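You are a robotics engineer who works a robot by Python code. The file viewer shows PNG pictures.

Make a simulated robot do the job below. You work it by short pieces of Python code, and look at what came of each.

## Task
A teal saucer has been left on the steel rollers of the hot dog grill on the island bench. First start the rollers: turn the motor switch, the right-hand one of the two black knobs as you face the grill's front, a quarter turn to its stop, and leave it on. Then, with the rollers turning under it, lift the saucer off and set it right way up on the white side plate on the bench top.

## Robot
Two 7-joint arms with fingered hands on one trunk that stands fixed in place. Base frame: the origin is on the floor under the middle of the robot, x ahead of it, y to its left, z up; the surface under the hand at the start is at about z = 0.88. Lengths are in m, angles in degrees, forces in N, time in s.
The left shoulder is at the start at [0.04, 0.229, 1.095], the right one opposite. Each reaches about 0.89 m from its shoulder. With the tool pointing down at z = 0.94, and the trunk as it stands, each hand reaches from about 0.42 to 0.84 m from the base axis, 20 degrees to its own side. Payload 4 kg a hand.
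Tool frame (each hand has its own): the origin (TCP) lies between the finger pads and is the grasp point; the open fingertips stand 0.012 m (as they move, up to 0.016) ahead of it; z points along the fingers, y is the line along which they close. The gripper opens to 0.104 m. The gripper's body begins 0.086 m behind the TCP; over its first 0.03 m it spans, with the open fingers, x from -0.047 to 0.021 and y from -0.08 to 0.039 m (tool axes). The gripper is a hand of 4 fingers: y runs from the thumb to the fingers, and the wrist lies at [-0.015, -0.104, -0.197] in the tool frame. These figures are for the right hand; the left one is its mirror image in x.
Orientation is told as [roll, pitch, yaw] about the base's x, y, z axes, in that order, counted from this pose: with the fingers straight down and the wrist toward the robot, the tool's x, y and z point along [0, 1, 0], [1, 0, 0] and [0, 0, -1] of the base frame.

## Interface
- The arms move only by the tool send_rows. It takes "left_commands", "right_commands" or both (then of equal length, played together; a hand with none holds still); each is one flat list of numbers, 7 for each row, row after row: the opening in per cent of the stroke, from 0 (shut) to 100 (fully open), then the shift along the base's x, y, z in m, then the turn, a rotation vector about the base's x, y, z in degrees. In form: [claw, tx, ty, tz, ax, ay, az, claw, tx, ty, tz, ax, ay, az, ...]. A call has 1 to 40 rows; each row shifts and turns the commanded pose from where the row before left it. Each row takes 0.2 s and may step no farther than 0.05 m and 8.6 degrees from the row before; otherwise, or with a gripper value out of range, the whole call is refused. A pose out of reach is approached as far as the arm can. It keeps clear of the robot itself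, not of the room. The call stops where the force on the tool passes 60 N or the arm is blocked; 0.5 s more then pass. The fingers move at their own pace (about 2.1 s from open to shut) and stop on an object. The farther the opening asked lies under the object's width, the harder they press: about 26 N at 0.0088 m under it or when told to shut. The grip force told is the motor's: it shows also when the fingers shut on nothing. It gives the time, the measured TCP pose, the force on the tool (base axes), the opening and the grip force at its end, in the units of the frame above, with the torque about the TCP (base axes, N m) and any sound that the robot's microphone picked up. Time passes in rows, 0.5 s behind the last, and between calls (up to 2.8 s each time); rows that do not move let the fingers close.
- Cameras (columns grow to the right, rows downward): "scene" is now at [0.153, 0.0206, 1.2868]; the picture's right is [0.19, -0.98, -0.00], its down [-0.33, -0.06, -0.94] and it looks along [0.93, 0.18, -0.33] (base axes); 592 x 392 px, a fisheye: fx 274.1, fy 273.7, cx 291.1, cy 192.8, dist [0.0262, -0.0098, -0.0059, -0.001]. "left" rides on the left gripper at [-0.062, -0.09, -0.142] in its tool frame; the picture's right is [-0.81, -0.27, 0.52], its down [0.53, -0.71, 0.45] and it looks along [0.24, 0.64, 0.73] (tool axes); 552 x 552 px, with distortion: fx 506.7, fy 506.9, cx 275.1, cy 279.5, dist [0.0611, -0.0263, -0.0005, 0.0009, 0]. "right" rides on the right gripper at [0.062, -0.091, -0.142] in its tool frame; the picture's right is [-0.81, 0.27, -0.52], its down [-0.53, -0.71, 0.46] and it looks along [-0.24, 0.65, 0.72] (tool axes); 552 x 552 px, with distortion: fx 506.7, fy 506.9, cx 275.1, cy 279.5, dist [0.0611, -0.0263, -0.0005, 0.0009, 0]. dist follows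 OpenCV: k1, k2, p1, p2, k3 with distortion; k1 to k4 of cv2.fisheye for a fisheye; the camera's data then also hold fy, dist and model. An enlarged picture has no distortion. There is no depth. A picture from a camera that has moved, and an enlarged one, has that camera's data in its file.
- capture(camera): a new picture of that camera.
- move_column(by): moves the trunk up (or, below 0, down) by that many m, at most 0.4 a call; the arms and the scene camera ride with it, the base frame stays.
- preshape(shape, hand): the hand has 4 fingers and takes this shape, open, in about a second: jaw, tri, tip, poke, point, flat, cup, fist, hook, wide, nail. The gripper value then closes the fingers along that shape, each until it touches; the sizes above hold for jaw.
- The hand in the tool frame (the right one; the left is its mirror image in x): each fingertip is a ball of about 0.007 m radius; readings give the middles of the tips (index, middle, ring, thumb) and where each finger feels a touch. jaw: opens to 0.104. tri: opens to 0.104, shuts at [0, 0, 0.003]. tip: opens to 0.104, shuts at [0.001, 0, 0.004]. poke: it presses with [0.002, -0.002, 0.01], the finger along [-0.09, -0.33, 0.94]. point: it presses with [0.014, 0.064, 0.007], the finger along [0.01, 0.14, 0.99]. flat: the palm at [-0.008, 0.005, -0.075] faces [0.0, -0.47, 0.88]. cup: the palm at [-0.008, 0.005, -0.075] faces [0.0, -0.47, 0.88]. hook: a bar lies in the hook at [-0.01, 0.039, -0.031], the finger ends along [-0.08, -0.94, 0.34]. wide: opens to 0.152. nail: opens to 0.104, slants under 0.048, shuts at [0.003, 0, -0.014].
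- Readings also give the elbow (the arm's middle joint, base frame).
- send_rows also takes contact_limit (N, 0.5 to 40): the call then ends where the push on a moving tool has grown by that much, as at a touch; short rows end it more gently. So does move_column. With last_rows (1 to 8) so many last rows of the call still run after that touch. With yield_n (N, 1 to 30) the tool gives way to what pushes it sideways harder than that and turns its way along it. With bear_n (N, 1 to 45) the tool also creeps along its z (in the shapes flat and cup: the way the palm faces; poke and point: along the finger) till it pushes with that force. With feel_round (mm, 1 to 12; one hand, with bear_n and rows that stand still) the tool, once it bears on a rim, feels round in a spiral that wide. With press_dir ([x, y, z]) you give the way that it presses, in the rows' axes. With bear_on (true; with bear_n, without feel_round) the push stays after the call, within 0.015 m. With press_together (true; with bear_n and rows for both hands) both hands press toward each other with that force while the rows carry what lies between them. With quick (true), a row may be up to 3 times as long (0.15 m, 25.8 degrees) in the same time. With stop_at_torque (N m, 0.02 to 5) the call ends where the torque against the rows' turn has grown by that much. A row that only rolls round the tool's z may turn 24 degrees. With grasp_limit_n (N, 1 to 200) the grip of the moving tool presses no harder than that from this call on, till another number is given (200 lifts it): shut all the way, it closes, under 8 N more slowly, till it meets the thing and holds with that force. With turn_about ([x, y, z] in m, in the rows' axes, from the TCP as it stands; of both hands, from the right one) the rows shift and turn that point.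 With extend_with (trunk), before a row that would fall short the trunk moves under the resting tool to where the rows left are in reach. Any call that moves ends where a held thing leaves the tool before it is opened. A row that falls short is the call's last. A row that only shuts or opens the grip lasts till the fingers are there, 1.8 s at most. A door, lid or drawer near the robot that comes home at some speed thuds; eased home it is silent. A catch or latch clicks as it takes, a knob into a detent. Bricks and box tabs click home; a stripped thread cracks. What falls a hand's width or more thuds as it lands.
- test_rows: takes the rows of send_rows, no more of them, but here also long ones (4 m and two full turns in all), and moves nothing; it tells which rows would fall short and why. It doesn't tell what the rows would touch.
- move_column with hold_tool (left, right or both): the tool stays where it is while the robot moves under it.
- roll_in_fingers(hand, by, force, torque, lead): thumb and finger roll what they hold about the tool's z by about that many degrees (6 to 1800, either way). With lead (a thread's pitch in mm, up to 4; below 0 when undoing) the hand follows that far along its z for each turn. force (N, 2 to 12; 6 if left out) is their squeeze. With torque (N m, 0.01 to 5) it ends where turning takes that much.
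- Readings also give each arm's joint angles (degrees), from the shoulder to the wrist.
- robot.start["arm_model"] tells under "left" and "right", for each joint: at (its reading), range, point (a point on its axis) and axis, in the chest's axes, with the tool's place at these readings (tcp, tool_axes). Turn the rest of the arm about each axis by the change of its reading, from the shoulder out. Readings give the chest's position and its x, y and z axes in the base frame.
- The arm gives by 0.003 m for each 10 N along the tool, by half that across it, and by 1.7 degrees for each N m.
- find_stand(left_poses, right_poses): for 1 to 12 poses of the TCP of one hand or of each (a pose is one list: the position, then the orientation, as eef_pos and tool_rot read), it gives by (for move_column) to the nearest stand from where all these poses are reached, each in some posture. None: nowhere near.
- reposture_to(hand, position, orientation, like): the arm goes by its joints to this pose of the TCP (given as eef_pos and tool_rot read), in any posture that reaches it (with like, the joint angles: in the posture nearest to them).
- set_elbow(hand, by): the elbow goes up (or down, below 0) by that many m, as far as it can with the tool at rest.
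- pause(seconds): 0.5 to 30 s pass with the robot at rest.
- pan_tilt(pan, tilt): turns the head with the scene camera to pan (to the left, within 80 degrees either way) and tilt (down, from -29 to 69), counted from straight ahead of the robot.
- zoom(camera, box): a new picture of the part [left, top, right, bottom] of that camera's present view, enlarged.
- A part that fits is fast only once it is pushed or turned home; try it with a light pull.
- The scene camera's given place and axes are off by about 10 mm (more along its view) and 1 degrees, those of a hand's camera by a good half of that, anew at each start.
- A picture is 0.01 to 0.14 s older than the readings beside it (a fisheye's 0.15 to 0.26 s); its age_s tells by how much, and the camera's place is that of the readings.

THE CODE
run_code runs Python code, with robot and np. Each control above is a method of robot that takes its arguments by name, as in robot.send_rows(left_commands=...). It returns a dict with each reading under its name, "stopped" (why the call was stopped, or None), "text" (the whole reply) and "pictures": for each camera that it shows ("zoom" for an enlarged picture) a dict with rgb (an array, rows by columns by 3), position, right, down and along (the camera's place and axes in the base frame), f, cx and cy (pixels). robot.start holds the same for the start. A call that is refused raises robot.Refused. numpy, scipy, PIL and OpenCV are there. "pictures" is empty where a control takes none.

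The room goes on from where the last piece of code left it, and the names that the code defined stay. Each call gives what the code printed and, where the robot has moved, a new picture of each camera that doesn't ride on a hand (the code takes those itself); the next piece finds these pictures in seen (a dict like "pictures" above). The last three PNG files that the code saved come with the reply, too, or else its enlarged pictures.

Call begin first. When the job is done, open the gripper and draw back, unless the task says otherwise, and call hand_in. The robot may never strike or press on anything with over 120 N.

Request:
begin()

```text
The code runs in /workdir/runs/start0.
t: 0.0
left_eef_pos: [0.4248, 0.4804, 1.1205]
left_tool_rot: [0.2, -0.1, 0.1]
left_wrist_force: [0.4, 0.6, -0.3]
left_ft_torque: [-0.01, 0.01, 0.0]
left_opening: 0.1034
left_grip_force: 0.1
left_shape: jaw
left_fingertips: [[-0.0068, 0.0586, 0.0025], [0.0108, 0.0597, 0.0037], [0.0282, 0.0602, -0.0007], [0.0006, -0.0594, 0.0026]]
left_joint angles: [12.8, 93.3, 25.8, 108.2, 93.0, -89.8, 19.6]
left_elbow: [0.06, 0.5717, 1.1328]
right_eef_pos: [0.6088, 0.0313, 1.0992]
right_tool_rot: [0.0, 0.1, 0.0]
right_wrist_force: [-0.7, 0.4, 0.4]
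right_ft_torque: [-0.02, 0.01, 0.0]
right_opening: 0.1036
right_grip_force: 0.1
right_shape: jaw
right_fingertips: [[0.0053, 0.0578, 0.0034], [-0.0109, 0.0596, 0.004], [-0.0276, 0.0584, 0.0005], [0.0, -0.0588, 0.0025]]
right_joint angles: [110.4, 10.5, -83.2, 78.3, -107.5, 89.9, -113.2]
right_elbow: [0.3613, -0.2634, 1.2178]
trunk travel left (down, up): [-0.3, 0.207]
chest position: [0.0161, 0.0008, 1.0939]
chest axes: [[0.9999, 0.0003, -0.0135], [-0.0003, 1.0, 0.0], [0.0135, 0.0001, 0.9999]]
head pan, tilt: [11.0, 18.7]
at 0 s; pictures: scene
```

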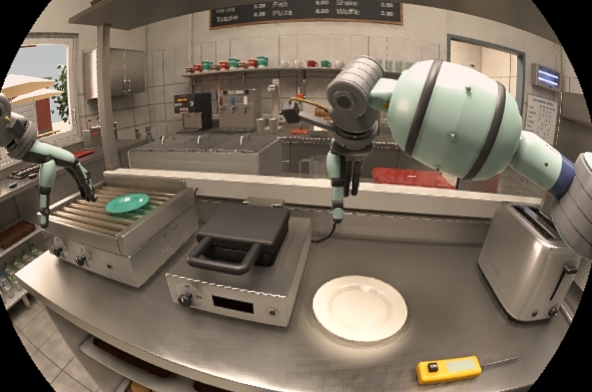

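```python
from PIL import Image
import json
print(robot.start.keys())
print(json.dumps(robot.start['arm_model'],default=str))
p=robot.start['pictures']['scene']
print({k:v for k,v in p.items() if k!='rgb'})
def save(p,n):
    Image.fromarray(p['rgb']).save(n)
r=robot.zoom(camera='scene',box=[20,160,220,310]); z=r['pictures']['zoom']; save(z,'a.png'); print({k:v for k,v in z.items() if k!='rgb'})
r=robot.capture(camera='left'); save(r['pictures']['left'],'b.png')
r=robot.capture(camera='right'); save(r['pictures']['right'],'c.png')
print(r['text'])
```

```text
dict_keys(['stopped', 'text', 't', 'left_eef_pos', 'left_tool_rot', 'left_wrist_force', 'left_ft_torque', 'left_opening', 'left_grip_force', 'left_shape', 'left_fingertips', 'left_joint angles', 'left_elbow', 'right_eef_pos', 'right_tool_rot', 'right_wrist_force', 'right_ft_torque', 'right_opening', 'right_grip_force', 'right_shape', 'right_fingertips', 'right_joint angles', 'right_elbow', 'trunk travel left (down, up)', 'chest position', 'chest axes', 'head pan, tilt', 'pictures', 'arm_model'])
{"left": {"at": [12.81, 93.31, 25.84, 108.16, 92.95, -89.85, 19.62], "range": [[-66.0, 170.0], [-23.0, 147.0], [-147.0, 147.0], [2.0, 144.0], [-164.0, 164.0], [-115.0, 115.0], [-172.0, 172.0]], "point": [[0.0252, 0.1579, 0.0007], [0.0252, 0.2288, 0.0007], [0.0238, 0.332, 0.0065], [0.0441, 0.572, 0.0394], [0.1255, 0.5668, 0.1061], [0.2839, 0.4949, 0.2316], [0.3183, 0.4951, 0.1886]], "axis": [[0.0, -1.0, 0.0], [0.972, 0.0, 0.2348], [0.0136, -0.9983, -0.0562], [0.6346, 0.052, -0.7711], [-0.7384, 0.3351, -0.5852], [-0.2604, -0.9422, -0.211], [-0.624, -0.0026, 0.7814]], "slides": [false, false, false, false, false, false, false], "tcp": [0.3939, 0.4805, 0.0374], "tool_axes": [[-0.0022, 1.0, 0.0016], [0.9996, 0.0021, 0.0281], [0.0281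, 0.0017, -0.9996]]}, "right": {"at": [110.41, 10.54, -83.23, 78.3, -107.45, 89.88, -113.24], "range": [[-66.0, 170.0], [-23.0, 147.0], [-147.0, 147.0], [2.0, 144.0], [-164.0, 164.0], [-115.0, 115.0], [-172.0, 172.0]], "point": [[0.0252, -0.158, 0.0007], [0.0252, -0.229, 0.0007], [0.12, -0.2479, 0.0374], [0.3449, -0.2623, 0.1284], [0.4027, -0.181, 0.1626], [0.4692, 0.0161, 0.2149], [0.5035, 0.0161, 0.1719]], "axis": [[0.0, -1.0, 0.0], [0.3614, 0.0, -0.9324], [0.9167, -0.1829, 0.3553], [-0.379, -0.116, 0.9181], [0.31, 0.9189, 0.2441], [-0.7181, 0.3946, -0.5733], [0.6237, -0.0005, -0.7817]], "slides": [false, false, false, false, false, false, false], "tcp": [0.5791, 0.031, 0.0207], "tool_axes": [[0.0003, 1.0, -0.0004], [0.9996, -0.0003, 0.0277], [0.0277, -0.0004, -0.9996]]}}
{'position': array([0.153 , 0.0206, 1.2868]), 'right': array([ 0.1909, -0.9816, -0.0025]), 'down': array([-0.3279, -0.0613, -0.9427]), 'along': array([ 0.9252,  0.1808, -0.3336]), 'f': 274.1, 'cx': 291.1, 'cy': 192.8, 'fy': 273.7, 'dist': array([ 0.0262, -0.0098, -0.0059, -0.001 ]), 'model': 'fisheye', 'age_s': 0.211}
{'position': array([0.153 , 0.0206, 1.2868]), 'right': array([ 0.1909, -0.9816, -0.0025]), 'down': array([-0.3279, -0.0613, -0.9427]), 'along': array([ 0.9252,  0.1808, -0.3336]), 'f': 418.9, 'cx': 703.3, 'cy': 181.6, 'age_s': 0.211}
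taken
at 0 s; pictures: a.png, b.png, c.png
```

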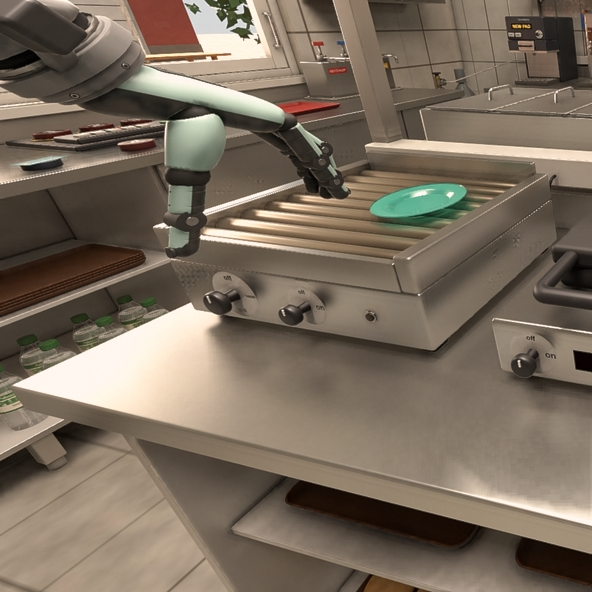

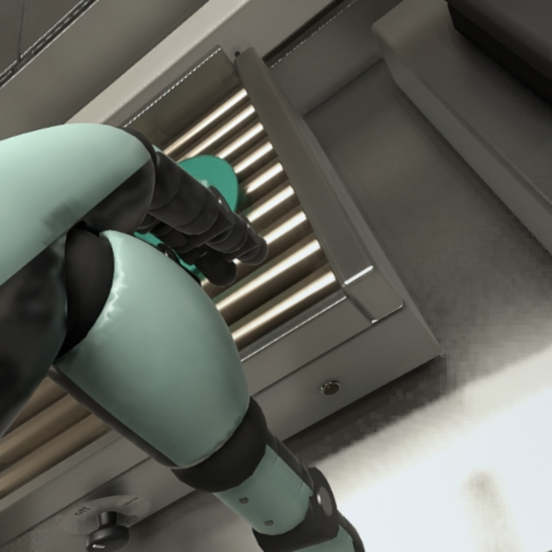

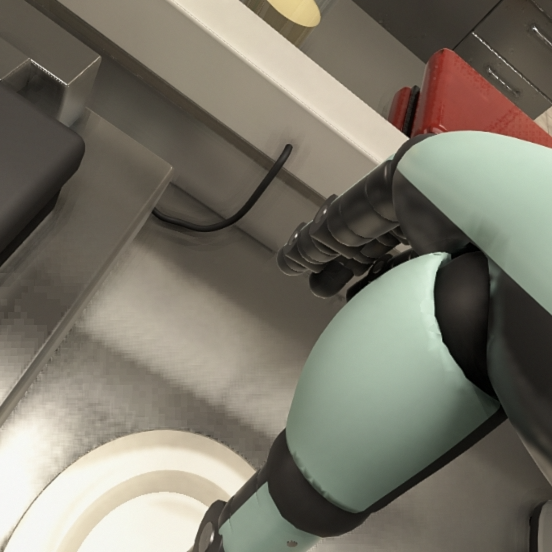

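```python
import cv2
from scipy.spatial.transform import Rotation as Rot
np.set_printoptions(precision=4,suppress=True)
P={}
def keep(name,p):
    P[name]=p; save(p,name+'.png'); return p
def ray(p,u,v):
    f=p['f']; fy=p.get('fy',f)
    K=np.array([[f,0,p['cx']],[0,fy,p['cy']],[0,0,1.]])
    pt=np.array([[[u,v]]],float)
    if p.get('model')=='fisheye':
        x,y=cv2.fisheye.undistortPoints(pt,K,np.array(p['dist']))[0,0]
    elif p.get('dist') is not None:
        x,y=cv2.undistortPoints(pt,K,np.array(p['dist']))[0,0]
    else:
        x,y=(u-p['cx'])/f,(v-p['cy'])/fy
    d=x*np.array(p['right'])+y*np.array(p['down'])+np.array(p['along'])
    return np.array(p['position']),d/np.linalg.norm(d)
def onz(p,u,v,z):
    o,d=ray(p,u,v); return o+d*(z-o[2])/d[2]
def proj(p,X):
    X=np.atleast_2d(np.array(X,float))-np.array(p['position'])
    C=np.stack([X@p['right'],X@p['down'],X@p['along']],1)
    f=p['f']; fy=p.get('fy',f)
    K=np.array([[f,0,p['cx']],[0,fy,p['cy']],[0,0,1.]])
    if p.get('model')=='fisheye':
        uv=cv2.fisheye.projectPoints(C[None],np.zeros(3),np.zeros(3),K,np.array(p['dist']))[0].reshape(-1,2)
    else:
        d=p.get('dist'); d=np.zeros(5) if d is None else np.array(d)
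        uv=cv2.projectPoints(C,np.zeros(3),np.zeros(3),K,d)[0].reshape(-1,2)
    return uv
def tri(*obs):
    A=np.zeros((3,3));b=np.zeros(3);L=[]
    for p,u,v in obs:
        o,d=ray(p,u,v);M=np.eye(3)-np.outer(d,d);A+=M;b+=M@o;L.append((o,M))
    X=np.linalg.solve(A,b)
    return X,[round(float(np.linalg.norm(M@(X-o))),4) for o,M in L]
P['z0']=z;P['s0']=robot.start['pictures']['scene']
P['l0']=robot.capture(camera='left')['pictures']['left']
P['r0']=robot.capture(camera='right')['pictures']['right']
r=robot.pan_tilt(pan=45,tilt=28); print(r['text'])
P['s1']=robot.capture(camera='scene')['pictures']['scene']
print({k:v for k,v in P['s1'].items() if k!='rgb'})
```

```text
t: 1.4
left_eef_pos: [0.425, 0.4806, 1.1205]
left_tool_rot: [0.2, 0.0, 0.2]
left_wrist_force: [1.6, 0.0, 0.2]
left_ft_torque: [0.01, -0.02, -0.02]
left_opening: 0.1034
left_grip_force: 0.0
left_shape: jaw
left_fingertips: [[-0.0068, 0.0586, 0.0025], [0.0108, 0.0597, 0.0037], [0.0282, 0.0602, -0.0007], [0.0006, -0.0594, 0.0026]]
left_joint angles: [13.2, 93.5, 25.3, 108.1, 93.0, -89.7, 19.6]
left_elbow: [0.059, 0.5703, 1.1344]
right_eef_pos: [0.6101, 0.031, 1.0975]
right_tool_rot: [-0.1, 0.1, 0.0]
right_wrist_force: [-0.1, -0.8, 0.3]
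right_ft_torque: [-0.04, -0.01, -0.01]
right_opening: 0.1036
right_grip_force: 0.0
right_shape: jaw
right_fingertips: [[0.0053, 0.0578, 0.0034], [-0.0109, 0.0596, 0.004], [-0.0276, 0.0584, 0.0005], [0.0, -0.0588, 0.0025]]
right_joint angles: [110.4, 10.7, -83.3, 78.4, -107.4, 89.9, -113.2]
right_elbow: [0.361, -0.2647, 1.2194]
trunk travel left (down, up): [-0.3, 0.207]
chest position: [0.0161, 0.0008, 1.0939]
chest axes: [[0.9999, 0.0003, -0.0135], [-0.0003, 1.0, 0.0], [0.0135, 0.0, 0.9999]]
head pan, tilt: [44.9, 28.1]
{'position': array([0.1211, 0.0739, 1.2699]), 'right': array([ 0.706 , -0.7082, -0.0095]), 'down': array([-0.3452, -0.3323, -0.8777]), 'along': array([ 0.6184,  0.6229, -0.4791]), 'f': 274.1, 'cx': 291.1, 'cy': 192.8, 'fy': 273.7, 'dist': array([ 0.0262, -0.0098, -0.0059, -0.001 ]), 'model': 'fisheye', 'age_s': 0.204}
at 1 s; pictures: scene
```

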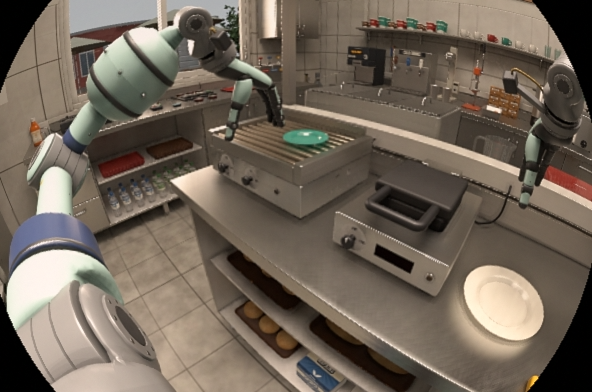

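```python
keep('z1',robot.zoom(camera='scene',box=[200,90,380,230])['pictures']['zoom'])
keep('z1k',robot.zoom(camera='scene',box=[205,145,285,215])['pictures']['zoom'])
keep('z1s',robot.zoom(camera='scene',box=[265,105,345,170])['pictures']['zoom'])
for n in ['z1','z1k','z1s']: print(P[n]['rgb'].shape,P[n]['f'])
```

```text
(592, 592, 3) 831.5
(592, 592, 3) 1939.6
(592, 592, 3) 1945.6
at 1 s; pictures: z1.png, z1k.png, z1s.png
```

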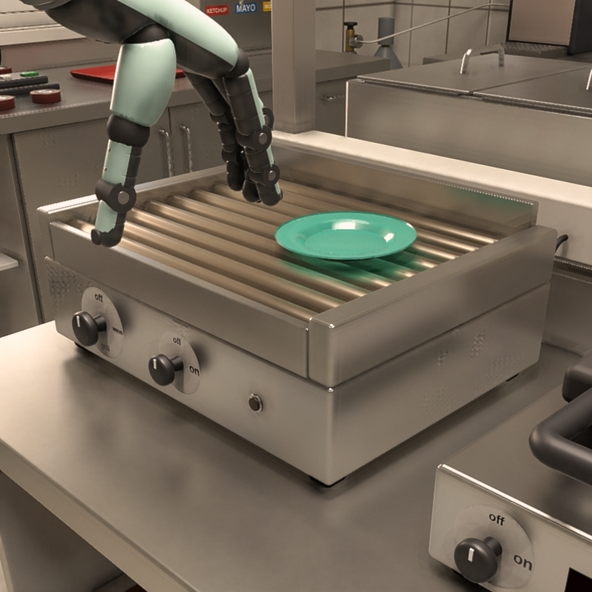

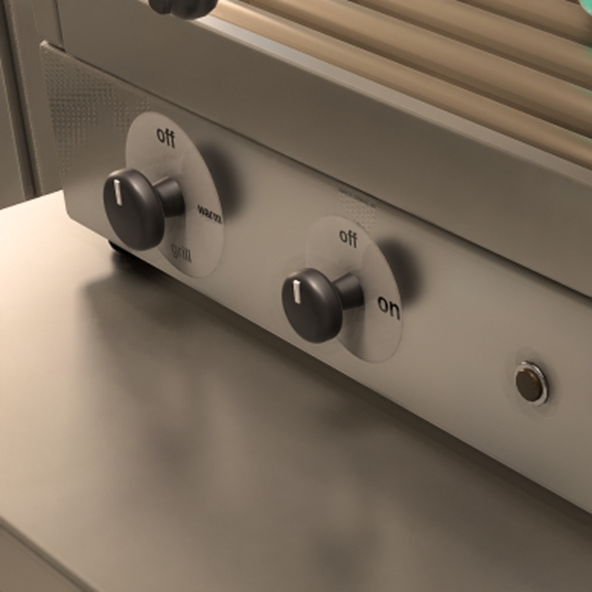

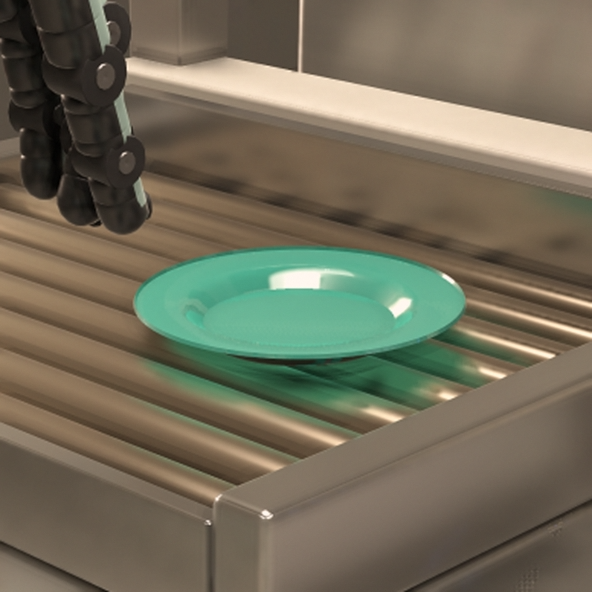

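```python
l0=P['l0'];z1=P['z1']
print('lamp',tri((l0,330,388),(P['z1k'],531,383)))
print('bottom corner',tri((l0,441,354),(z1,331,484)))
print('knob face',tri((l0,107,542),(P['z1k'],303,306)))
print('top corner front right',tri((l0,371,268),(P['z1s'],266,515)))
print('top corner front right inner',tri((l0,345,284),(P['z1s'],217,500)))
print('bench corner', onz(P['z0'],14,386,0.88))
print('foot',onz(z1,325,486,0.88))
for uv in [(314,305),(408,311),(360,276),(361,342),(360,308)]:
    print(uv,onz(P['s0'],*uv,0.895))
print({k:v for k,v in l0.items() if k!='rgb'})
im=Image.fromarray(l0['rgb']).resize((1104,1104),Image.LANCZOS);im.save('a.png')
```

```text
lamp (array([0.5001, 0.5117, 0.9564]), [0.0046, 0.0046])
bottom corner (array([0.5067, 0.4376, 0.9099]), [0.0065, 0.0065])
knob face (array([0.5134, 0.718 , 0.9241]), [0.0383, 0.0383])
top corner front right (array([0.5079, 0.4384, 1.0399]), [0.0057, 0.0057])
top corner front right inner (array([0.5058, 0.4554, 1.0412]), [0.0046, 0.0046])
bench corner [0.3854 0.9306 0.88  ]
foot [0.5412 0.4681 0.88  ]
(314, 305) [0.575  0.0562 0.895 ]
(408, 311) [ 0.5749 -0.1385  0.895 ]
(360, 276) [ 0.69   -0.0399  0.895 ]
(361, 342) [ 0.4863 -0.0393  0.895 ]
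(360, 308) [ 0.5779 -0.0379  0.895 ]
{'position': array([0.3337, 0.4182, 1.263 ]), 'right': array([-0.2709, -0.8108, -0.5188]), 'down': array([-0.7145,  0.5306, -0.4561]), 'along': array([ 0.645 ,  0.2472, -0.7231]), 'f': 506.7, 'cx': 275.1, 'cy': 279.5, 'fy': 506.9, 'dist': array([ 0.0611, -0.0263, -0.0005,  0.0009,  0.    ]), 'model': 'radial', 'age_s': 0.045}
at 1 s; pictures: a.png
```

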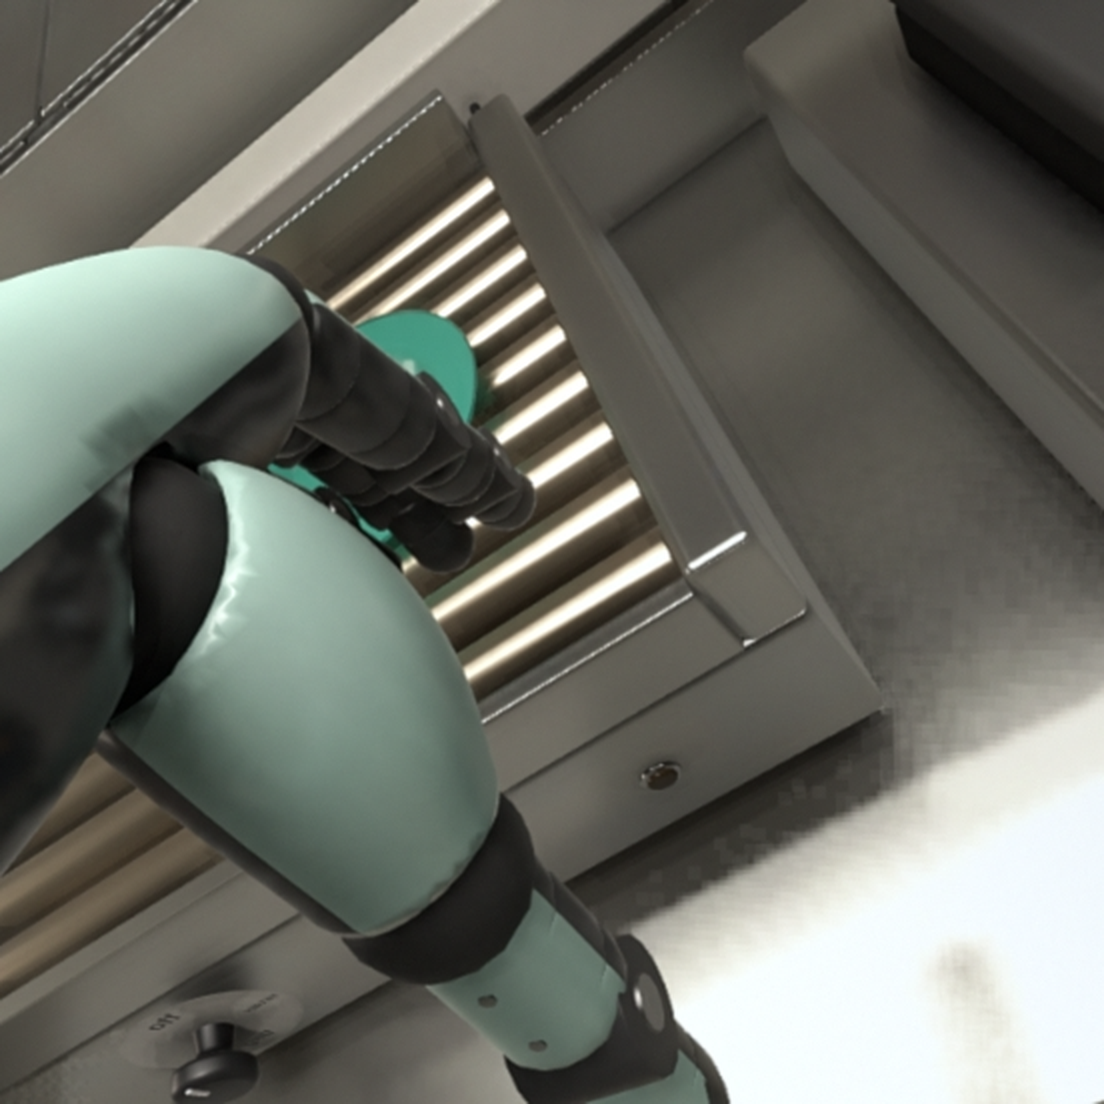

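```python
R0=np.array([[0,1,0],[1,0,0],[0,0,-1.]]).T
def rpy2R(a): return Rot.from_euler('xyz',a,degrees=True).as_matrix()@R0
def R2rpy(R): return Rot.from_matrix(R@R0.T).as_euler('xyz',degrees=True)
S=dict(r)
def upd(r):
    S.update({k:v for k,v in r.items() if k not in('pictures',)}); return r
def pose(h): return np.array(S[h+'_eef_pos']),rpy2R(S[h+'_tool_rot'])
def show(r,h='left'):
    print('t',r.get('t'),'stopped',r.get('stopped'))
    for k in ['eef_pos','tool_rot','wrist_force','ft_torque','opening','grip_force','joint angles','elbow']:
        print(' ',k,r.get(h+'_'+k))
    std=('t:','left_','right_','trunk travel','chest','head pan')
    for line in r['text'].split('\n'):
        if not line.startswith(std) or 'touch' in line: print('  >>',line)
upd(robot.pan_tilt(pan=25,tilt=-5)); keep('a',robot.capture(camera='scene')['pictures']['scene'])
upd(robot.pan_tilt(pan=0,tilt=35)); keep('s2',robot.capture(camera='scene')['pictures']['scene'])
keep('z2',robot.zoom(camera='scene',box=[240,170,380,290])['pictures']['zoom'])
```

```text
at 4 s; pictures: scene, a.png, s2.png, z2.png
```

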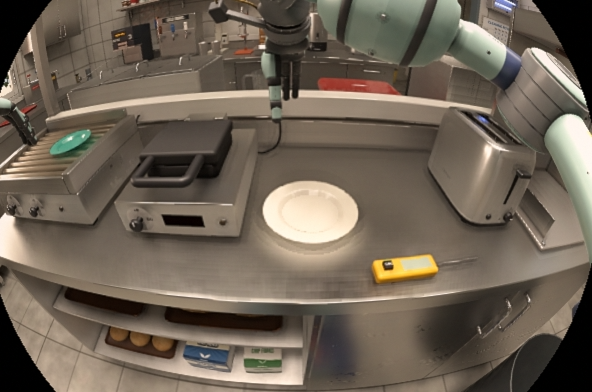

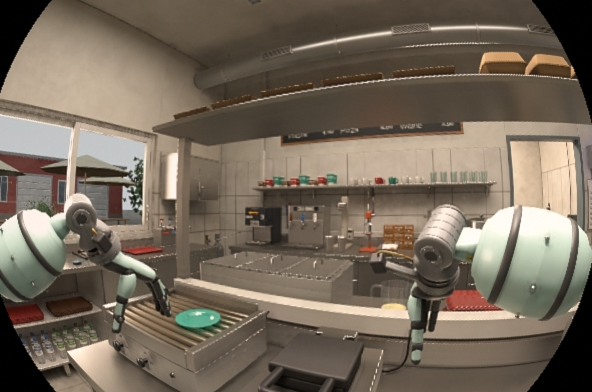

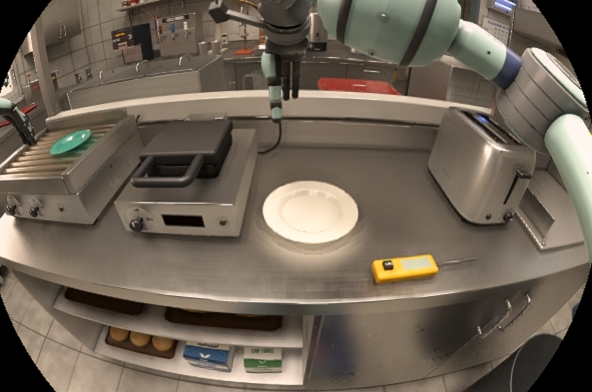

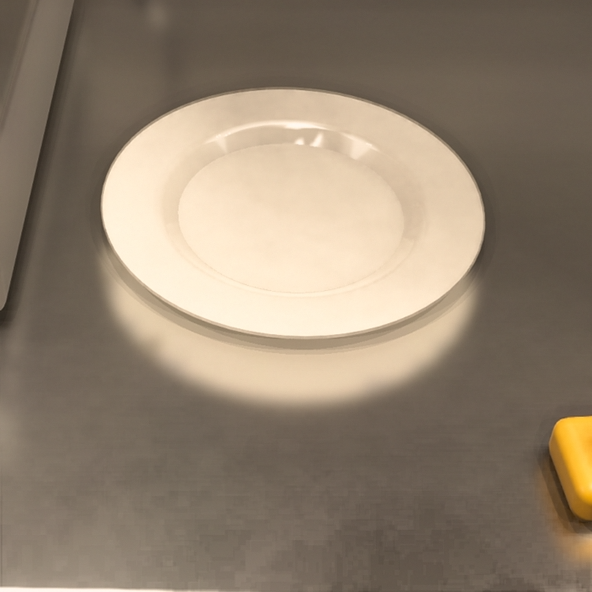

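```python
def mkrows(p0,Ra,p1,Rb,op,step=0.03,astep=7.0,nmin=1):
    dp=np.array(p1)-p0; rv=Rot.from_matrix(Rb@Ra.T).as_rotvec(degrees=True)
    n=int(max(nmin,np.ceil(np.linalg.norm(dp)/step),np.ceil(np.linalg.norm(rv)/astep)))
    return [[float(op),*map(float,dp/n),*map(float,rv/n)] for _ in range(n)]
def flat(rows): return [x for r_ in rows for x in r_]
OP={'left':100,'right':100}
def plan(h,wps,op=None,**k):
    p,R=pose(h); rows=[]
    op=OP[h] if op is None else op
    for q,Q in wps:
        q=p if q is None else np.array(q,float)
        Q=R if Q is None else (np.array(Q) if np.array(Q).ndim==2 else rpy2R(Q))
        rows+=mkrows(p,R,q,Q,op,**k); p,R=q,Q
    return rows
def test(h,wps,**k):
    rows=plan(h,wps,**k)
    r=robot.test_rows(**{h+'_commands':flat(rows)}); print(len(rows),'rows:',r['text']); return r
def go(h,wps,op=None,step=0.03,astep=7.0,hold=0,quiet=False,**kw):
    rows=plan(h,wps,op,step=step,astep=astep)
    if op is not None: OP[h]=op
    rows+=[[float(OP[h]),0,0,0,0,0,0]]*hold
    for i in range(0,len(rows),40):
        r=upd(robot.send_rows(**{h+'_commands':flat(rows[i:i+40])},**kw))
        if r['stopped']: break
    if not quiet or r['stopped']: show(r,h)
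    return r
def cap(cam,name): 
    p=keep(name,robot.capture(camera=cam)['pictures'][cam]); 
    if cam!='scene': p['tool']=pose(cam)
    return p
z1s=P['z1s']
for zz in (1.03,1.04,1.05):
    print(zz,[onz(z1s,*uv,zz) for uv in [(134,303),(466,300),(300,246),(300,360)]])
upd(robot.pan_tilt(pan=40,tilt=25))
test('left',[([0.50,0.62,1.17],[0,0,0])])
go('left',[([0.44,0.52,1.17],None),([0.50,0.64,1.17],[0,0,0])])
cap('left','l1')
```

```text
1.03 [array([0.6589, 0.6471, 1.03  ]), array([0.7557, 0.5499, 1.03  ]), array([0.7697, 0.6549, 1.03  ]), array([0.652 , 0.5485, 1.03  ])]
1.04 [array([0.6365, 0.6232, 1.04  ]), array([0.7293, 0.53  , 1.04  ]), array([0.7427, 0.6307, 1.04  ]), array([0.6299, 0.5287, 1.04  ])]
1.05 [array([0.6141, 0.5994, 1.05  ]), array([0.7028, 0.5102, 1.05  ]), array([0.7156, 0.6064, 1.05  ]), array([0.6078, 0.5089, 1.05  ])]
6 rows: every row is in reach
left fingertips at the last pose, as now bent (base frame): [[0.555, 0.614, 1.167], [0.556, 0.631, 1.166], [0.557, 0.648, 1.17], [0.438, 0.62, 1.168]]
t 8.5 stopped None
  eef_pos [0.4973, 0.6404, 1.1688]
  tool_rot [0.2, 0.0, 0.1]
  wrist_force [0.2, -0.1, 0.3]
  ft_torque [0.01, -0.01, 0.0]
  opening 0.1034
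  grip_force 0.1
  joint angles [-16.8, 115.3, 31.2, 57.5, 116.6, -76.8, -17.8]
  elbow [0.1108, 0.5375, 1.244]
  >> left joints allow a turn about the tool's z of: [30.0, -130.0]
at 9 s; pictures: scene, l1.png
```

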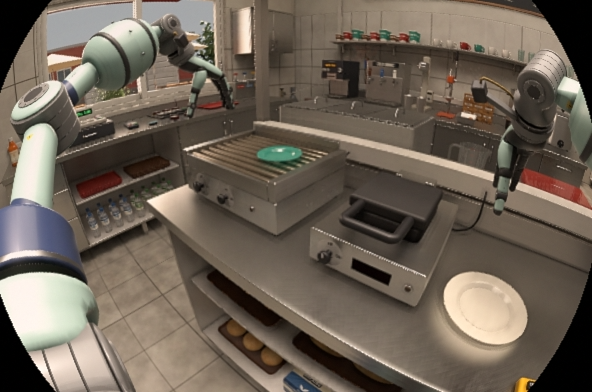

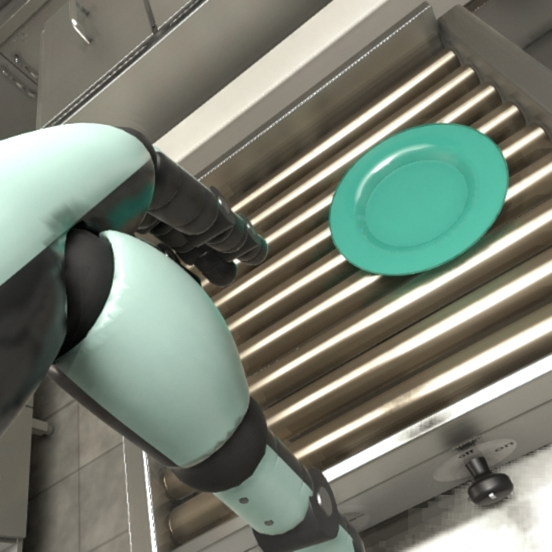

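```python
keep('z3',robot.zoom(camera='scene',box=[175,110,355,250])['pictures']['zoom'])
go('left',[([0.57,0.60,1.13],[0,0,0])]); cap('left','l2')
go('left',[([0.43,0.68,1.12],[0,0,0])]); cap('left','l3')
go('left',[([0.36,0.62,1.06],[0,-15,0])]); cap('left','l4')
```

```text
t 10.0 stopped None
  eef_pos [0.5699, 0.5991, 1.1311]
  tool_rot [-0.3, -0.1, 0.0]
  wrist_force [-0.5, 0.2, 0.3]
  ft_torque [0.0, 0.0, -0.01]
  opening 0.1036
  grip_force 0.1
  joint angles [-30.4, 120.9, 34.2, 56.7, 121.9, -67.0, -14.4]
  elbow [0.1597, 0.5148, 1.2449]
  >> left joints allow a turn about the tool's z of: [20.0, -110.0]
t 11.7 stopped None
  eef_pos [0.4292, 0.6796, 1.1198]
  tool_rot [-0.2, -0.1, 0.0]
  wrist_force [0.4, -0.1, -1.0]
  ft_torque [0.02, 0.0, 0.01]
  opening 0.1036
  grip_force 0.1
  joint angles [2.2, 98.6, 27.5, 67.5, 99.9, -84.9, -18.3]
  elbow [0.0646, 0.5684, 1.1628]
  >> left joints allow a turn about the tool's z of: [40.0, -150.0]
t 12.9 stopped None
  eef_pos [0.3604, 0.6211, 1.0598]
  tool_rot [0.4, -15.1, 0.0]
  wrist_force [-0.4, -0.7, -1.0]
  ft_torque [0.0, -0.03, 0.0]
  opening 0.1036
  grip_force 0.1
  joint angles [5.3, 60.3, 61.7, 104.6, 72.8, -104.1, -12.4]
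  elbow [0.0661, 0.5421, 0.9527]
  >> left joints allow a turn about the tool's z of: [150.0, -80.0]
at 13 s; pictures: scene, l2.png, l3.png, l4.png
```

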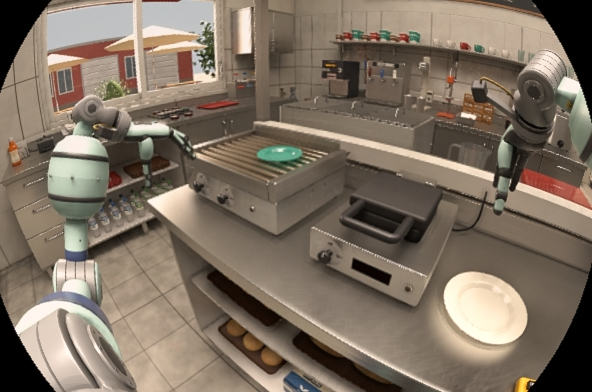

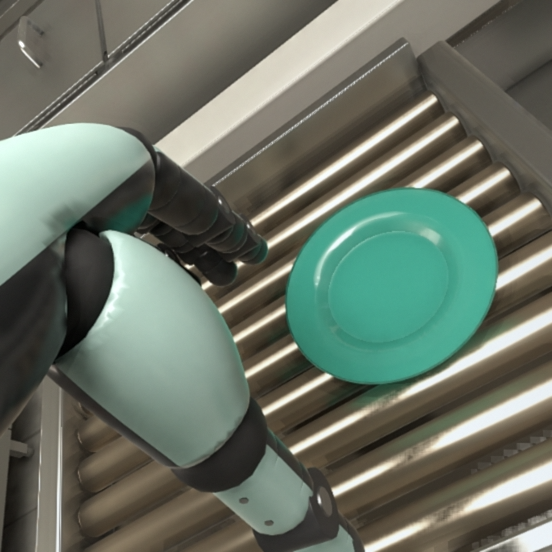

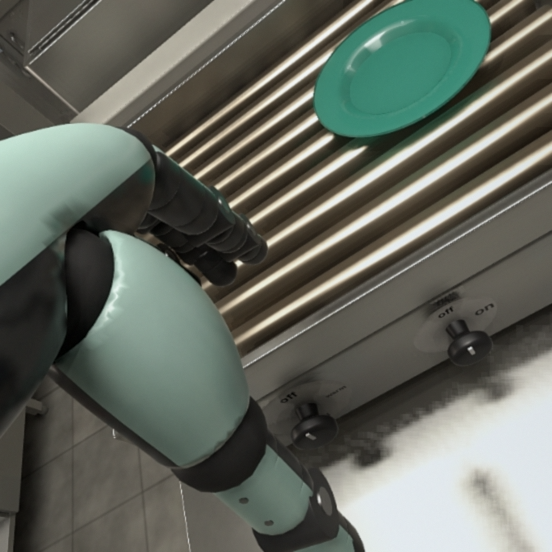

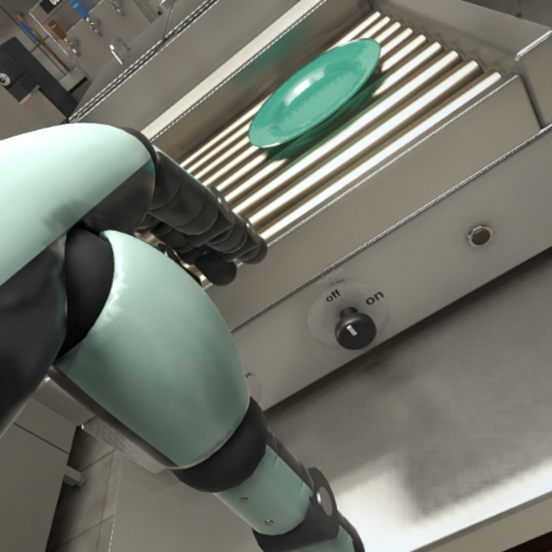

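```python
from scipy.optimize import least_squares
def crop(p,c,h,s):
    im=Image.fromarray(p['rgb']).crop((c[0]-h,c[1]-h,c[0]+h,c[1]+h)).resize((2*h*s,2*h*s),Image.BICUBIC); return im
ims=[crop(P['l1'],(488,475),50,5),crop(P['l3'],(462,333),50,5),crop(P['l4'],(352,318),50,5)]
W=Image.new('RGB',(1500,500)); [W.paste(im,(500*i,0)) for i,im in enumerate(ims)]; W.save('a.png')
def tealmask(p):
    hsv=cv2.cvtColor(p['rgb'],cv2.COLOR_RGB2HSV)
    m=((hsv[...,0]>70)&(hsv[...,0]<95)&(hsv[...,1]>110)&(hsv[...,2]>70)).astype(np.uint8)
    m=cv2.morphologyEx(m,cv2.MORPH_OPEN,np.ones((5,5),np.uint8))
    cs,_=cv2.findContours(m,cv2.RETR_EXTERNAL,cv2.CHAIN_APPROX_NONE)
    c=max(cs,key=cv2.contourArea)[:,0,:].astype(float)
    H,Wd=m.shape
    return c[(c[:,0]>2)&(c[:,1]>2)&(c[:,0]<Wd-3)&(c[:,1]<H-3)]
def rays(p,pts): 
    return np.array(p['position']),np.array([ray(p,u,v)[1] for u,v in pts])
def fitcirc(data,x0,fix=None):
    def res(x):
        out=[]
        for o,D in data:
            X=o+D*((x[2]-o[2])/D[:,2])[:,None]
            out.append((np.hypot(X[:,0]-x[0],X[:,1]-x[1])-x[3]))
        out=np.concatenate(out)
        if fix: out=np.concatenate([out,[100*(x[i]-v) for i,v in fix.items()]])
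        return out
    s=least_squares(res,x0,loss='soft_l1',f_scale=0.0005); return s.x,np.median(abs(s.fun))
C={n:rays(P[n],tealmask(P[n])[::3]) for n in ['l1','l2','l3','l4','z1s']}
print(fitcirc([C[n] for n in ['l1','l2','l3','l4']],[0.66,0.57,1.04,0.065]))
print(fitcirc([C[n] for n in ['l1','l2','l3']],[0.66,0.57,1.04,0.065]))
for n in C: print(n,fitcirc([C[n]],[0.66,0.57,1.04,0.065],fix={2:1.04}))
```

```text
(array([0.6497, 0.5584, 1.0348, 0.0609]), np.float64(0.0009590326203799647))
(array([0.6515, 0.5584, 1.0329, 0.0617]), np.float64(0.0007963747189884407))
l1 (array([0.6435, 0.5588, 1.04  , 0.0598]), np.float64(0.0004554536107303428))
l2 (array([0.6476, 0.5582, 1.04  , 0.0602]), np.float64(0.0003691342898325192))
l3 (array([0.6422, 0.5593, 1.04  , 0.06  ]), np.float64(0.0006551083136470889))
l4 (array([0.6497, 0.5557, 1.04  , 0.044 ]), np.float64(0.004159590842530786))
z1s (array([0.6851, 0.5784, 1.04  , 0.068 ]), np.float64(0.011380122917984934))
at 13 s; pictures: a.png
```

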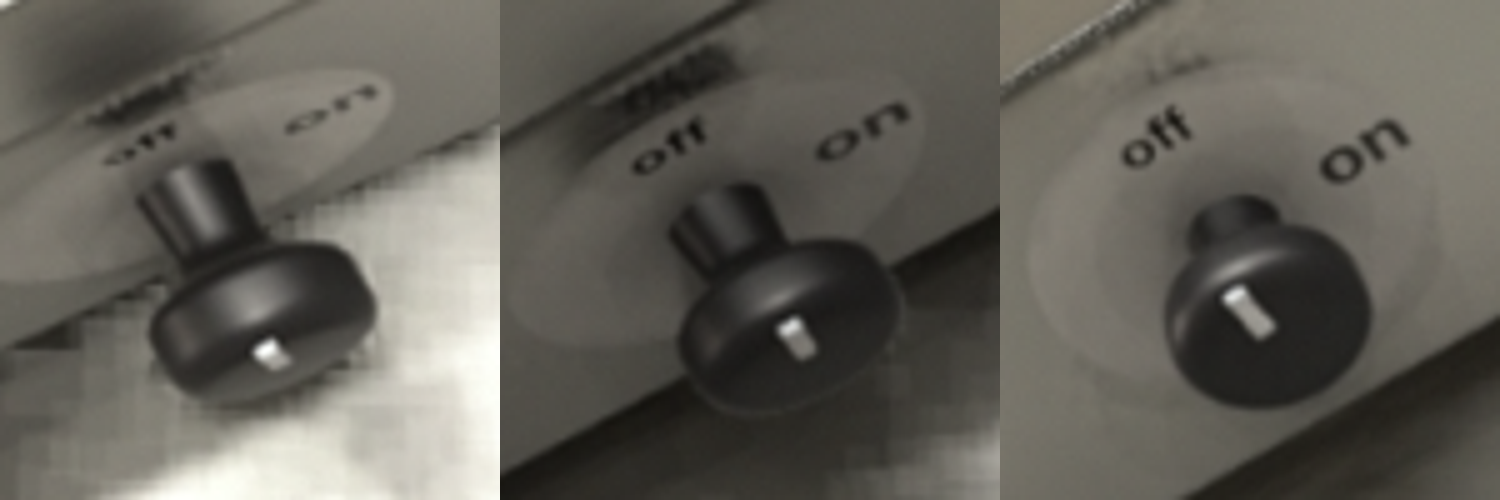

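```python
def cuv(c,h,s,x,y): return (c[0]-h+x/s-0.5, c[1]-h+y/s-0.5)
def T3(a,b,c):
    return tri((P['l1'],*cuv((488,475),50,5,*a)),(P['l3'],*cuv((462,333),50,5,b[0]-500,b[1])),(P['l4'],*cuv((352,318),50,5,c[0]-1000,c[1])))
print('mark top',T3((264,347),(789,325),(1234,292)))
print('mark bot',T3((280,367),(805,356),(1267,335)))
print('off',T3((143,145),(671,148),(1158,139)))
print('on',T3((332,108),(863,133),(1364,150)))
print('knob ctr',T3((263,322),(791,327),(1268,315)))
print('lamp',tri((P['l0'],330,388),(P['l4'],480,236)))
print('corner',tri((P['l0'],345,285),(P['l4'],518,57)))
print('back corner',tri((P['l0'],220,46),(P['l1'],427,3),(P['l2'],405,39)))
print('heat off',tri((P['l0'],82,511),(P['l3'],289,398)))
# front lip edge in l3, on z=1.04
for n,uvs in [('l3',[(245,363),(400,266),(550,172)]),('l4',[(270,246),(400,157),(515,77)]),('l1',[(325,475),(440,421),(550,362)])]:
    print(n,[onz(P[n],*uv,1.03) for uv in uvs])
```

```text
mark top (array([0.4806, 0.6184, 0.9513]), [0.001, 0.0006, 0.0009])
mark bot (array([0.4798, 0.6188, 0.9426]), [0.0012, 0.0008, 0.0011])
off (array([0.5048, 0.6183, 0.9603]), [0.0009, 0.0007, 0.001])
on (array([0.5045, 0.5971, 0.9395]), [0.0008, 0.0005, 0.0009])
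knob ctr (array([0.4854, 0.6183, 0.9401]), [0.001, 0.0005, 0.001])
lamp (array([0.5044, 0.5184, 0.9384]), [0.0011, 0.0011])
corner (array([0.5099, 0.4592, 1.027 ]), [0.001, 0.001])
back corner (array([0.8029, 0.4621, 1.0467]), [0.0004, 0.0012, 0.0009])
heat off (array([0.5055, 0.7379, 0.9659]), [0.0005, 0.0005])
l3 [array([0.5038, 0.7315, 1.03  ]), array([0.5049, 0.6252, 1.03  ]), array([0.5063, 0.5395, 1.03  ])]
l4 [array([0.487 , 0.6231, 1.03  ]), array([0.4867, 0.5364, 1.03  ]), array([0.4874, 0.4708, 1.03  ])]
l1 [array([0.5076, 0.6878, 1.03  ]), array([0.5047, 0.6146, 1.03  ]), array([0.5061, 0.5516, 1.03  ])]
at 13 s; pictures: none, as the robot has not moved
```

```python
def Rk(th,tilt=0):
    t=np.radians(th)
    y=np.array([0,np.cos(t),np.sin(t)]); zz=np.array([1.,0,0]); x=np.cross(y,zz)
    return np.stack([x,y,zz],1)
print('bench edge l4',onz(P['l4'],497,551,0.88),onz(P['l4'],551,520,0.88))
print('bench left edge',onz(P['l3'],181,484,0.88),onz(P['l3'],189,550,0.88),onz(P['l4'],120,460,0.88),onz(P['l4'],108,550,0.88))
print('bench edge s2',[onz(P['s2'],*uv,0.88) for uv in [(300,301),(150,290),(60,268)]])
K=np.array([0.484,0.618,0.940])
for a,b in [(-190,-100),(-135,-45),(-90,0)]:
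    print('----',a,b)
    p,R=pose('left')
    rows=plan('left',[([0.38,0.618,1.03],Rk(-90)),([0.38,0.618,1.0],Rk(a)),([0.42,0.618,0.94],None),(K,None),(K,Rk(b))],step=0.05,astep=12)
    print(len(rows),robot.test_rows(left_commands=flat(rows))['text'])
```

```text
bench edge l4 [0.3566 0.6063 0.88  ] [0.3598 0.5751 0.88  ]
bench left edge [0.5329 0.9011 0.88  ] [0.4772 0.9029 0.88  ] [0.5658 0.9048 0.88  ] [0.4773 0.9034 0.88  ]
bench edge s2 [array([ 0.3801, -0.0133,  0.88  ]), array([0.3842, 0.2435, 0.88  ]), array([0.3992, 0.4869, 0.88  ])]
---- -190 -100
36 left hand would fall short: row 15, 16, 17, 18, 19, 32, 33, 34, 35, 36 (row 15: joint 7 at its end (1 is at the shoulder); short by 0.003 m and 13.0 degrees; another posture of the arm reaches the last pose; with extend_with the robot looks for a place from which the rows are in reach)
left fingertips at the last pose, as now bent (base frame): [[0.488, 0.614, 0.883], [0.489, 0.597, 0.885], [0.485, 0.58, 0.887], [0.487, 0.628, 0.999]]
---- -135 -45
31 left hand would fall short: row 15, 16, 17, 18, 19, 20, 21, 22, 23, 24, 25, 26, 27, 28, 29, 30, 31 (row 15: joint 7 at its end (1 is at the shoulder); short by 0.003 m and 13.0 degrees; another posture of the arm reaches the last pose; with extend_with the robot looks for a place from which the rows are in reach)
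left fingertips at the last pose, as now bent (base frame): [[0.488, 0.663, 0.904], [0.489, 0.652, 0.891], [0.485, 0.641, 0.879], [0.487, 0.576, 0.983]]
---- -90 0
28 left hand would fall short: row 15, 16, 17, 18, 19, 20, 21, 22 (row 15: joint 7 at its end (1 is at the shoulder); short by 0.003 m and 13.0 degrees; another posture of the arm reaches the last pose; with extend_with the robot looks for a place from which the rows are in reach)
left fingertips at the last pose, as now bent (base frame): [[0.488, 0.676, 0.947], [0.489, 0.677, 0.93], [0.485, 0.678, 0.913], [0.487, 0.559, 0.941]]
at 13 s; pictures: scene
```

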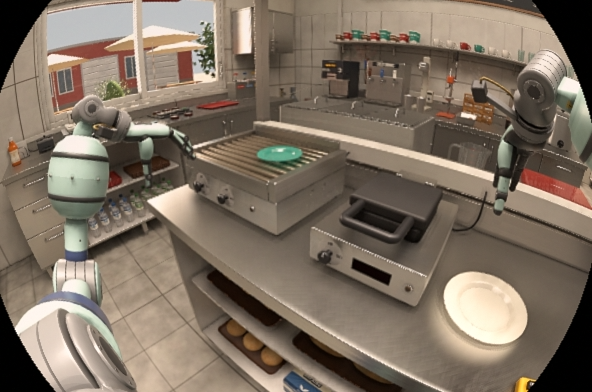

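```python
AM=robot.start['arm_model']
def chest(): return np.array(S['chest position']),np.array(S['chest axes']).T
def fk(h,q,ch=None):
    m=AM[h]; c,Rc=ch or chest()
    R=np.eye(3);t=np.zeros(3);pts=[]
    for i in range(7):
        a=np.array(m['axis'][i]);a=a/np.linalg.norm(a);p=np.array(m['point'][i])
        pts.append(c+Rc@(R@p+t))
        Ri=Rot.from_rotvec(a*np.radians(q[i]-m['at'][i])).as_matrix()
        t=R@(p-Ri@p)+t;R=R@Ri
    return c+Rc@(R@np.array(m['tcp'])+t),Rc@R@np.array(m['tool_axes']).T,np.array(pts)
p,R,pts=fk('left',S['left_joint angles']);print(p,R2rpy(R),pose('left')[0],S['left_tool_rot'],pts)
def ik(h,pos,Rt,q0,ch=None,w=0.002):
    lo,hi=np.array(AM[h]['range']).T
    q0=np.clip(q0,lo+1.1,hi-1.1)
    def f(q):
        p,R,_=fk(h,q,ch)
        return np.concatenate([(p-pos)*100,Rot.from_matrix(R@Rt.T).as_rotvec()*20,w*(q-q0)])
    s=least_squares(f,q0,bounds=(lo+1,hi-1),max_nfev=60)
    return s.x,np.linalg.norm(s.fun[:6])
rng=np.random.default_rng(0)
lo,hi=np.array(AM['left']['range']).T
for th in [30,0,-45,-90,-135,180]:
    print('theta',th); seenq=[]
    for k in range(10):
        q,e=ik('left',K,Rk(th),rng.uniform(lo,hi))
        if e<0.05 and all(np.abs(q-s_).max()>30 for s_ in seenq):
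            seenq.append(q); print('  ',q.round(0),'elbow',fk('left',q)[2][3].round(2))
```

```text
[0.347  0.6216 1.064 ] [  0.3912 -15.8836   0.0049] [0.3604 0.6211 1.0598] [0.4, -15.1, 0.0] [[0.0412 0.1587 1.094 ]
 [0.0412 0.2296 1.094 ]
 [0.0459 0.3194 1.043 ]
 [0.0692 0.5422 0.9486]
 [0.1116 0.5916 1.0314]
 [0.1925 0.6352 1.2252]
 [0.2364 0.6355 1.192 ]]
theta 30
   [  87.   93. -127.  105.  127.   73.   27.] elbow [0.04 0.57 1.08]
   [   6.   10.   49.  105. -116.   17. -171.] elbow [0.09 0.31 0.76]
   [ 108.   28.  146.  105.    4. -105.  -89.] elbow [0.33 0.41 1.16]
   [-11.  27.  35. 105. -52. -10. 144.] elbow [0.01 0.4  0.8 ]
   [ 100.   18.  139.  105. -163.  103.  104.] elbow [0.36 0.36 1.12]
   [  88.   93. -128.  105.  -53.  -73. -153.] elbow [0.04 0.57 1.08]
   [  38.   93.  -80.  105.  -52.  -75. -152.] elbow [0.05 0.58 1.09]
   [ 43.  -7.  85. 105.  61. -58. -24.] elbow [0.28 0.22 0.84]
theta 0
   [  73.   -8.  106.  114. -154.   74.  171.] elbow [0.37 0.21 0.98]
   [ -26.  113.  -27.  114.  -25.  -74. -119.] elbow [0.12 0.55 1.19]
   [ 102.  100. -131.  114.  149.   59.   30.] elbow [0.01 0.57 1.07]
   [-23.  46.  28. 114. 159.  38. -21.] elbow [-0.02  0.49  0.87]
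theta -45
   [  12.   19.   47.  116. -158.   75.  -64.] elbow [0.13 0.36 0.79]
   [ 98.   1. 113. 116. -20. -78.  17.] elbow [0.38 0.26 1.13]
   [ 51.  -3.  75. 116.   3. -86.  70.] elbow [0.31 0.24 0.88]
   [ 150.  122. -142.  116.   27.  -51.  171.] elbow [-0.02  0.53  0.94]
   [ 106.    4.  118.  116.  157.   75. -171.] elbow [0.37 0.28 1.17]
   [ -38.   62.   40.  116. -154.   48.   -2.] elbow [-0.03  0.54  0.97]
   [-18.  47.  37. 116.  28. -57. 156.] elbow [-0.    0.5   0.88]
theta -90
   [ 52. 107. -71. 105. -81.  17.  -3.] elbow [-0.01  0.57  1.15]
   [141.  31. 130. 105. -76. -53.  39.] elbow [0.24 0.43 1.3 ]
   [  28.   23.   55.  105.   35. -105.  139.] elbow [0.2  0.39 0.83]
   [ 24. 112. -53. 105. 128.  -7. 154.] elbow [0.01 0.56 1.2 ]
   [ 169.  129. -137.  105.   66.  -70.  167.] elbow [0.02 0.51 0.89]
theta -135
   [120.  32. 122.  88. 100.  95. -91.] elbow [0.29 0.43 1.22]
   [ 137.  109. -131.   88.  -50.   52.  -12.] elbow [-0.01  0.56  1.01]
   [ 80. 102. -94.  88. 161. -42. 149.] elbow [-0.    0.57  1.1 ]
   [ 105.  103. -112.   88.  -31.   44.  -23.] elbow [-0.01  0.57  1.07]
   [-20. 123. -42.  88.  58.  56. -83.] elbow [0.12 0.53 1.25]
   [  32.   30.   60.   88. -122.  114.   -8.] elbow [0.2  0.42 0.86]
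   [  18.  108.  -52.   88. -163.  -41.  122.] elbow [0.03 0.57 1.18]
   [ 138.  110. -132.   88.  129.  -52.  169.] elbow [-0.01  0.56  1.01]
theta 180
   [128.  55. 144.  73. -96. -99. 127.] elbow [0.2  0.52 1.19]
   [  98.   96. -122.   73.   19.   64.  -26.] elbow [0.03 0.57 1.08]
   [  29.   32.   63.   73.   83. -108. -156.] elbow [0.19 0.44 0.86]
   [ -4.  54.  38.  73. -49.  74.  14.] elbow [0.05 0.52 0.9 ]
   [   1.   50.   41.   73.  123.  -79. -163.] elbow [0.07 0.51 0.89]
at 13 s; pictures: none, as the robot has not moved
```

```python
def chest():
    c=np.array(S['chest position'])+[0.0140,0,0]; return c,Rot.from_euler('y',0.8,degrees=True).as_matrix()@np.array(S['chest axes']).T
p,R,pts=fk('left',S['left_joint angles']);print(p,R2rpy(R),pose('left')[0],S['left_tool_rot'])
q=np.array([0,65,35,85,-60,65,0.])
for th in [-170,-160,-145,-130,-115,-100,-85,-70]:
    q,e=ik('left',K,Rk(th),q); print(th,q.round(0),round(e,3),fk('left',q)[2][[3,5]].round(2).tolist())
q=np.array([0,65,35,85,-60,65,0.])
qs,e=ik('left',[0.34,0.70,1.17],Rk(-150),q);print(qs.round(0),e,fk('left',qs)[2].round(2))
for n in ['l3','l4']: Image.fromarray(P[n]['rgb']).resize((1104,1104),Image.LANCZOS).save('big'+n+'.png')
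```

```text
[0.3605 0.6216 1.0594] [  0.3912 -15.0836   0.0049] [0.3604 0.6211 1.0598] [0.4, -15.1, 0.0]
-170 [-10.  55.  41.  77. -52.  73.   9.] 0.0 [[0.04, 0.52, 0.91], [0.29, 0.72, 0.97]]
-160 [-12.  56.  42.  80. -57.  72.   5.] 0.0 [[0.04, 0.53, 0.92], [0.29, 0.71, 0.99]]
-145 [-16.  58.  44.  86. -65.  70.   1.] 0.0 [[0.03, 0.53, 0.93], [0.29, 0.69, 1.01]]
-130 [-20.  59.  46.  91. -75.  67.  -3.] 0.0 [[0.02, 0.53, 0.94], [0.29, 0.67, 1.03]]
-115 [-24.  59.  48.  97. -85.  63.  -6.] 0.0 [[0.01, 0.54, 0.94], [0.29, 0.65, 1.04]]
-100 [-27.  59.  49. 103. -97.  60.  -8.] 0.0 [[-0.0, 0.54, 0.94], [0.29, 0.62, 1.05]]
-85 [ -29.   58.   48.  109. -111.   57.   -9.] 0.0 [[-0.01, 0.53, 0.94], [0.29, 0.59, 1.04]]
-70 [ -31.   58.   47.  113. -125.   55.   -9.] 0.0 [[-0.01, 0.53, 0.94], [0.29, 0.57, 1.03]]
[ -1.  73.  75.  69. -70. 109.  21.] 0.0007644076440657473 [[0.06 0.16 1.09]
 [0.06 0.23 1.09]
 [0.05 0.33 1.06]
 [0.06 0.57 1.02]
 [0.08 0.65 1.08]
 [0.14 0.78 1.24]
 [0.19 0.75 1.22]]
at 13 s; pictures: bigl3.png, bigl4.png
```

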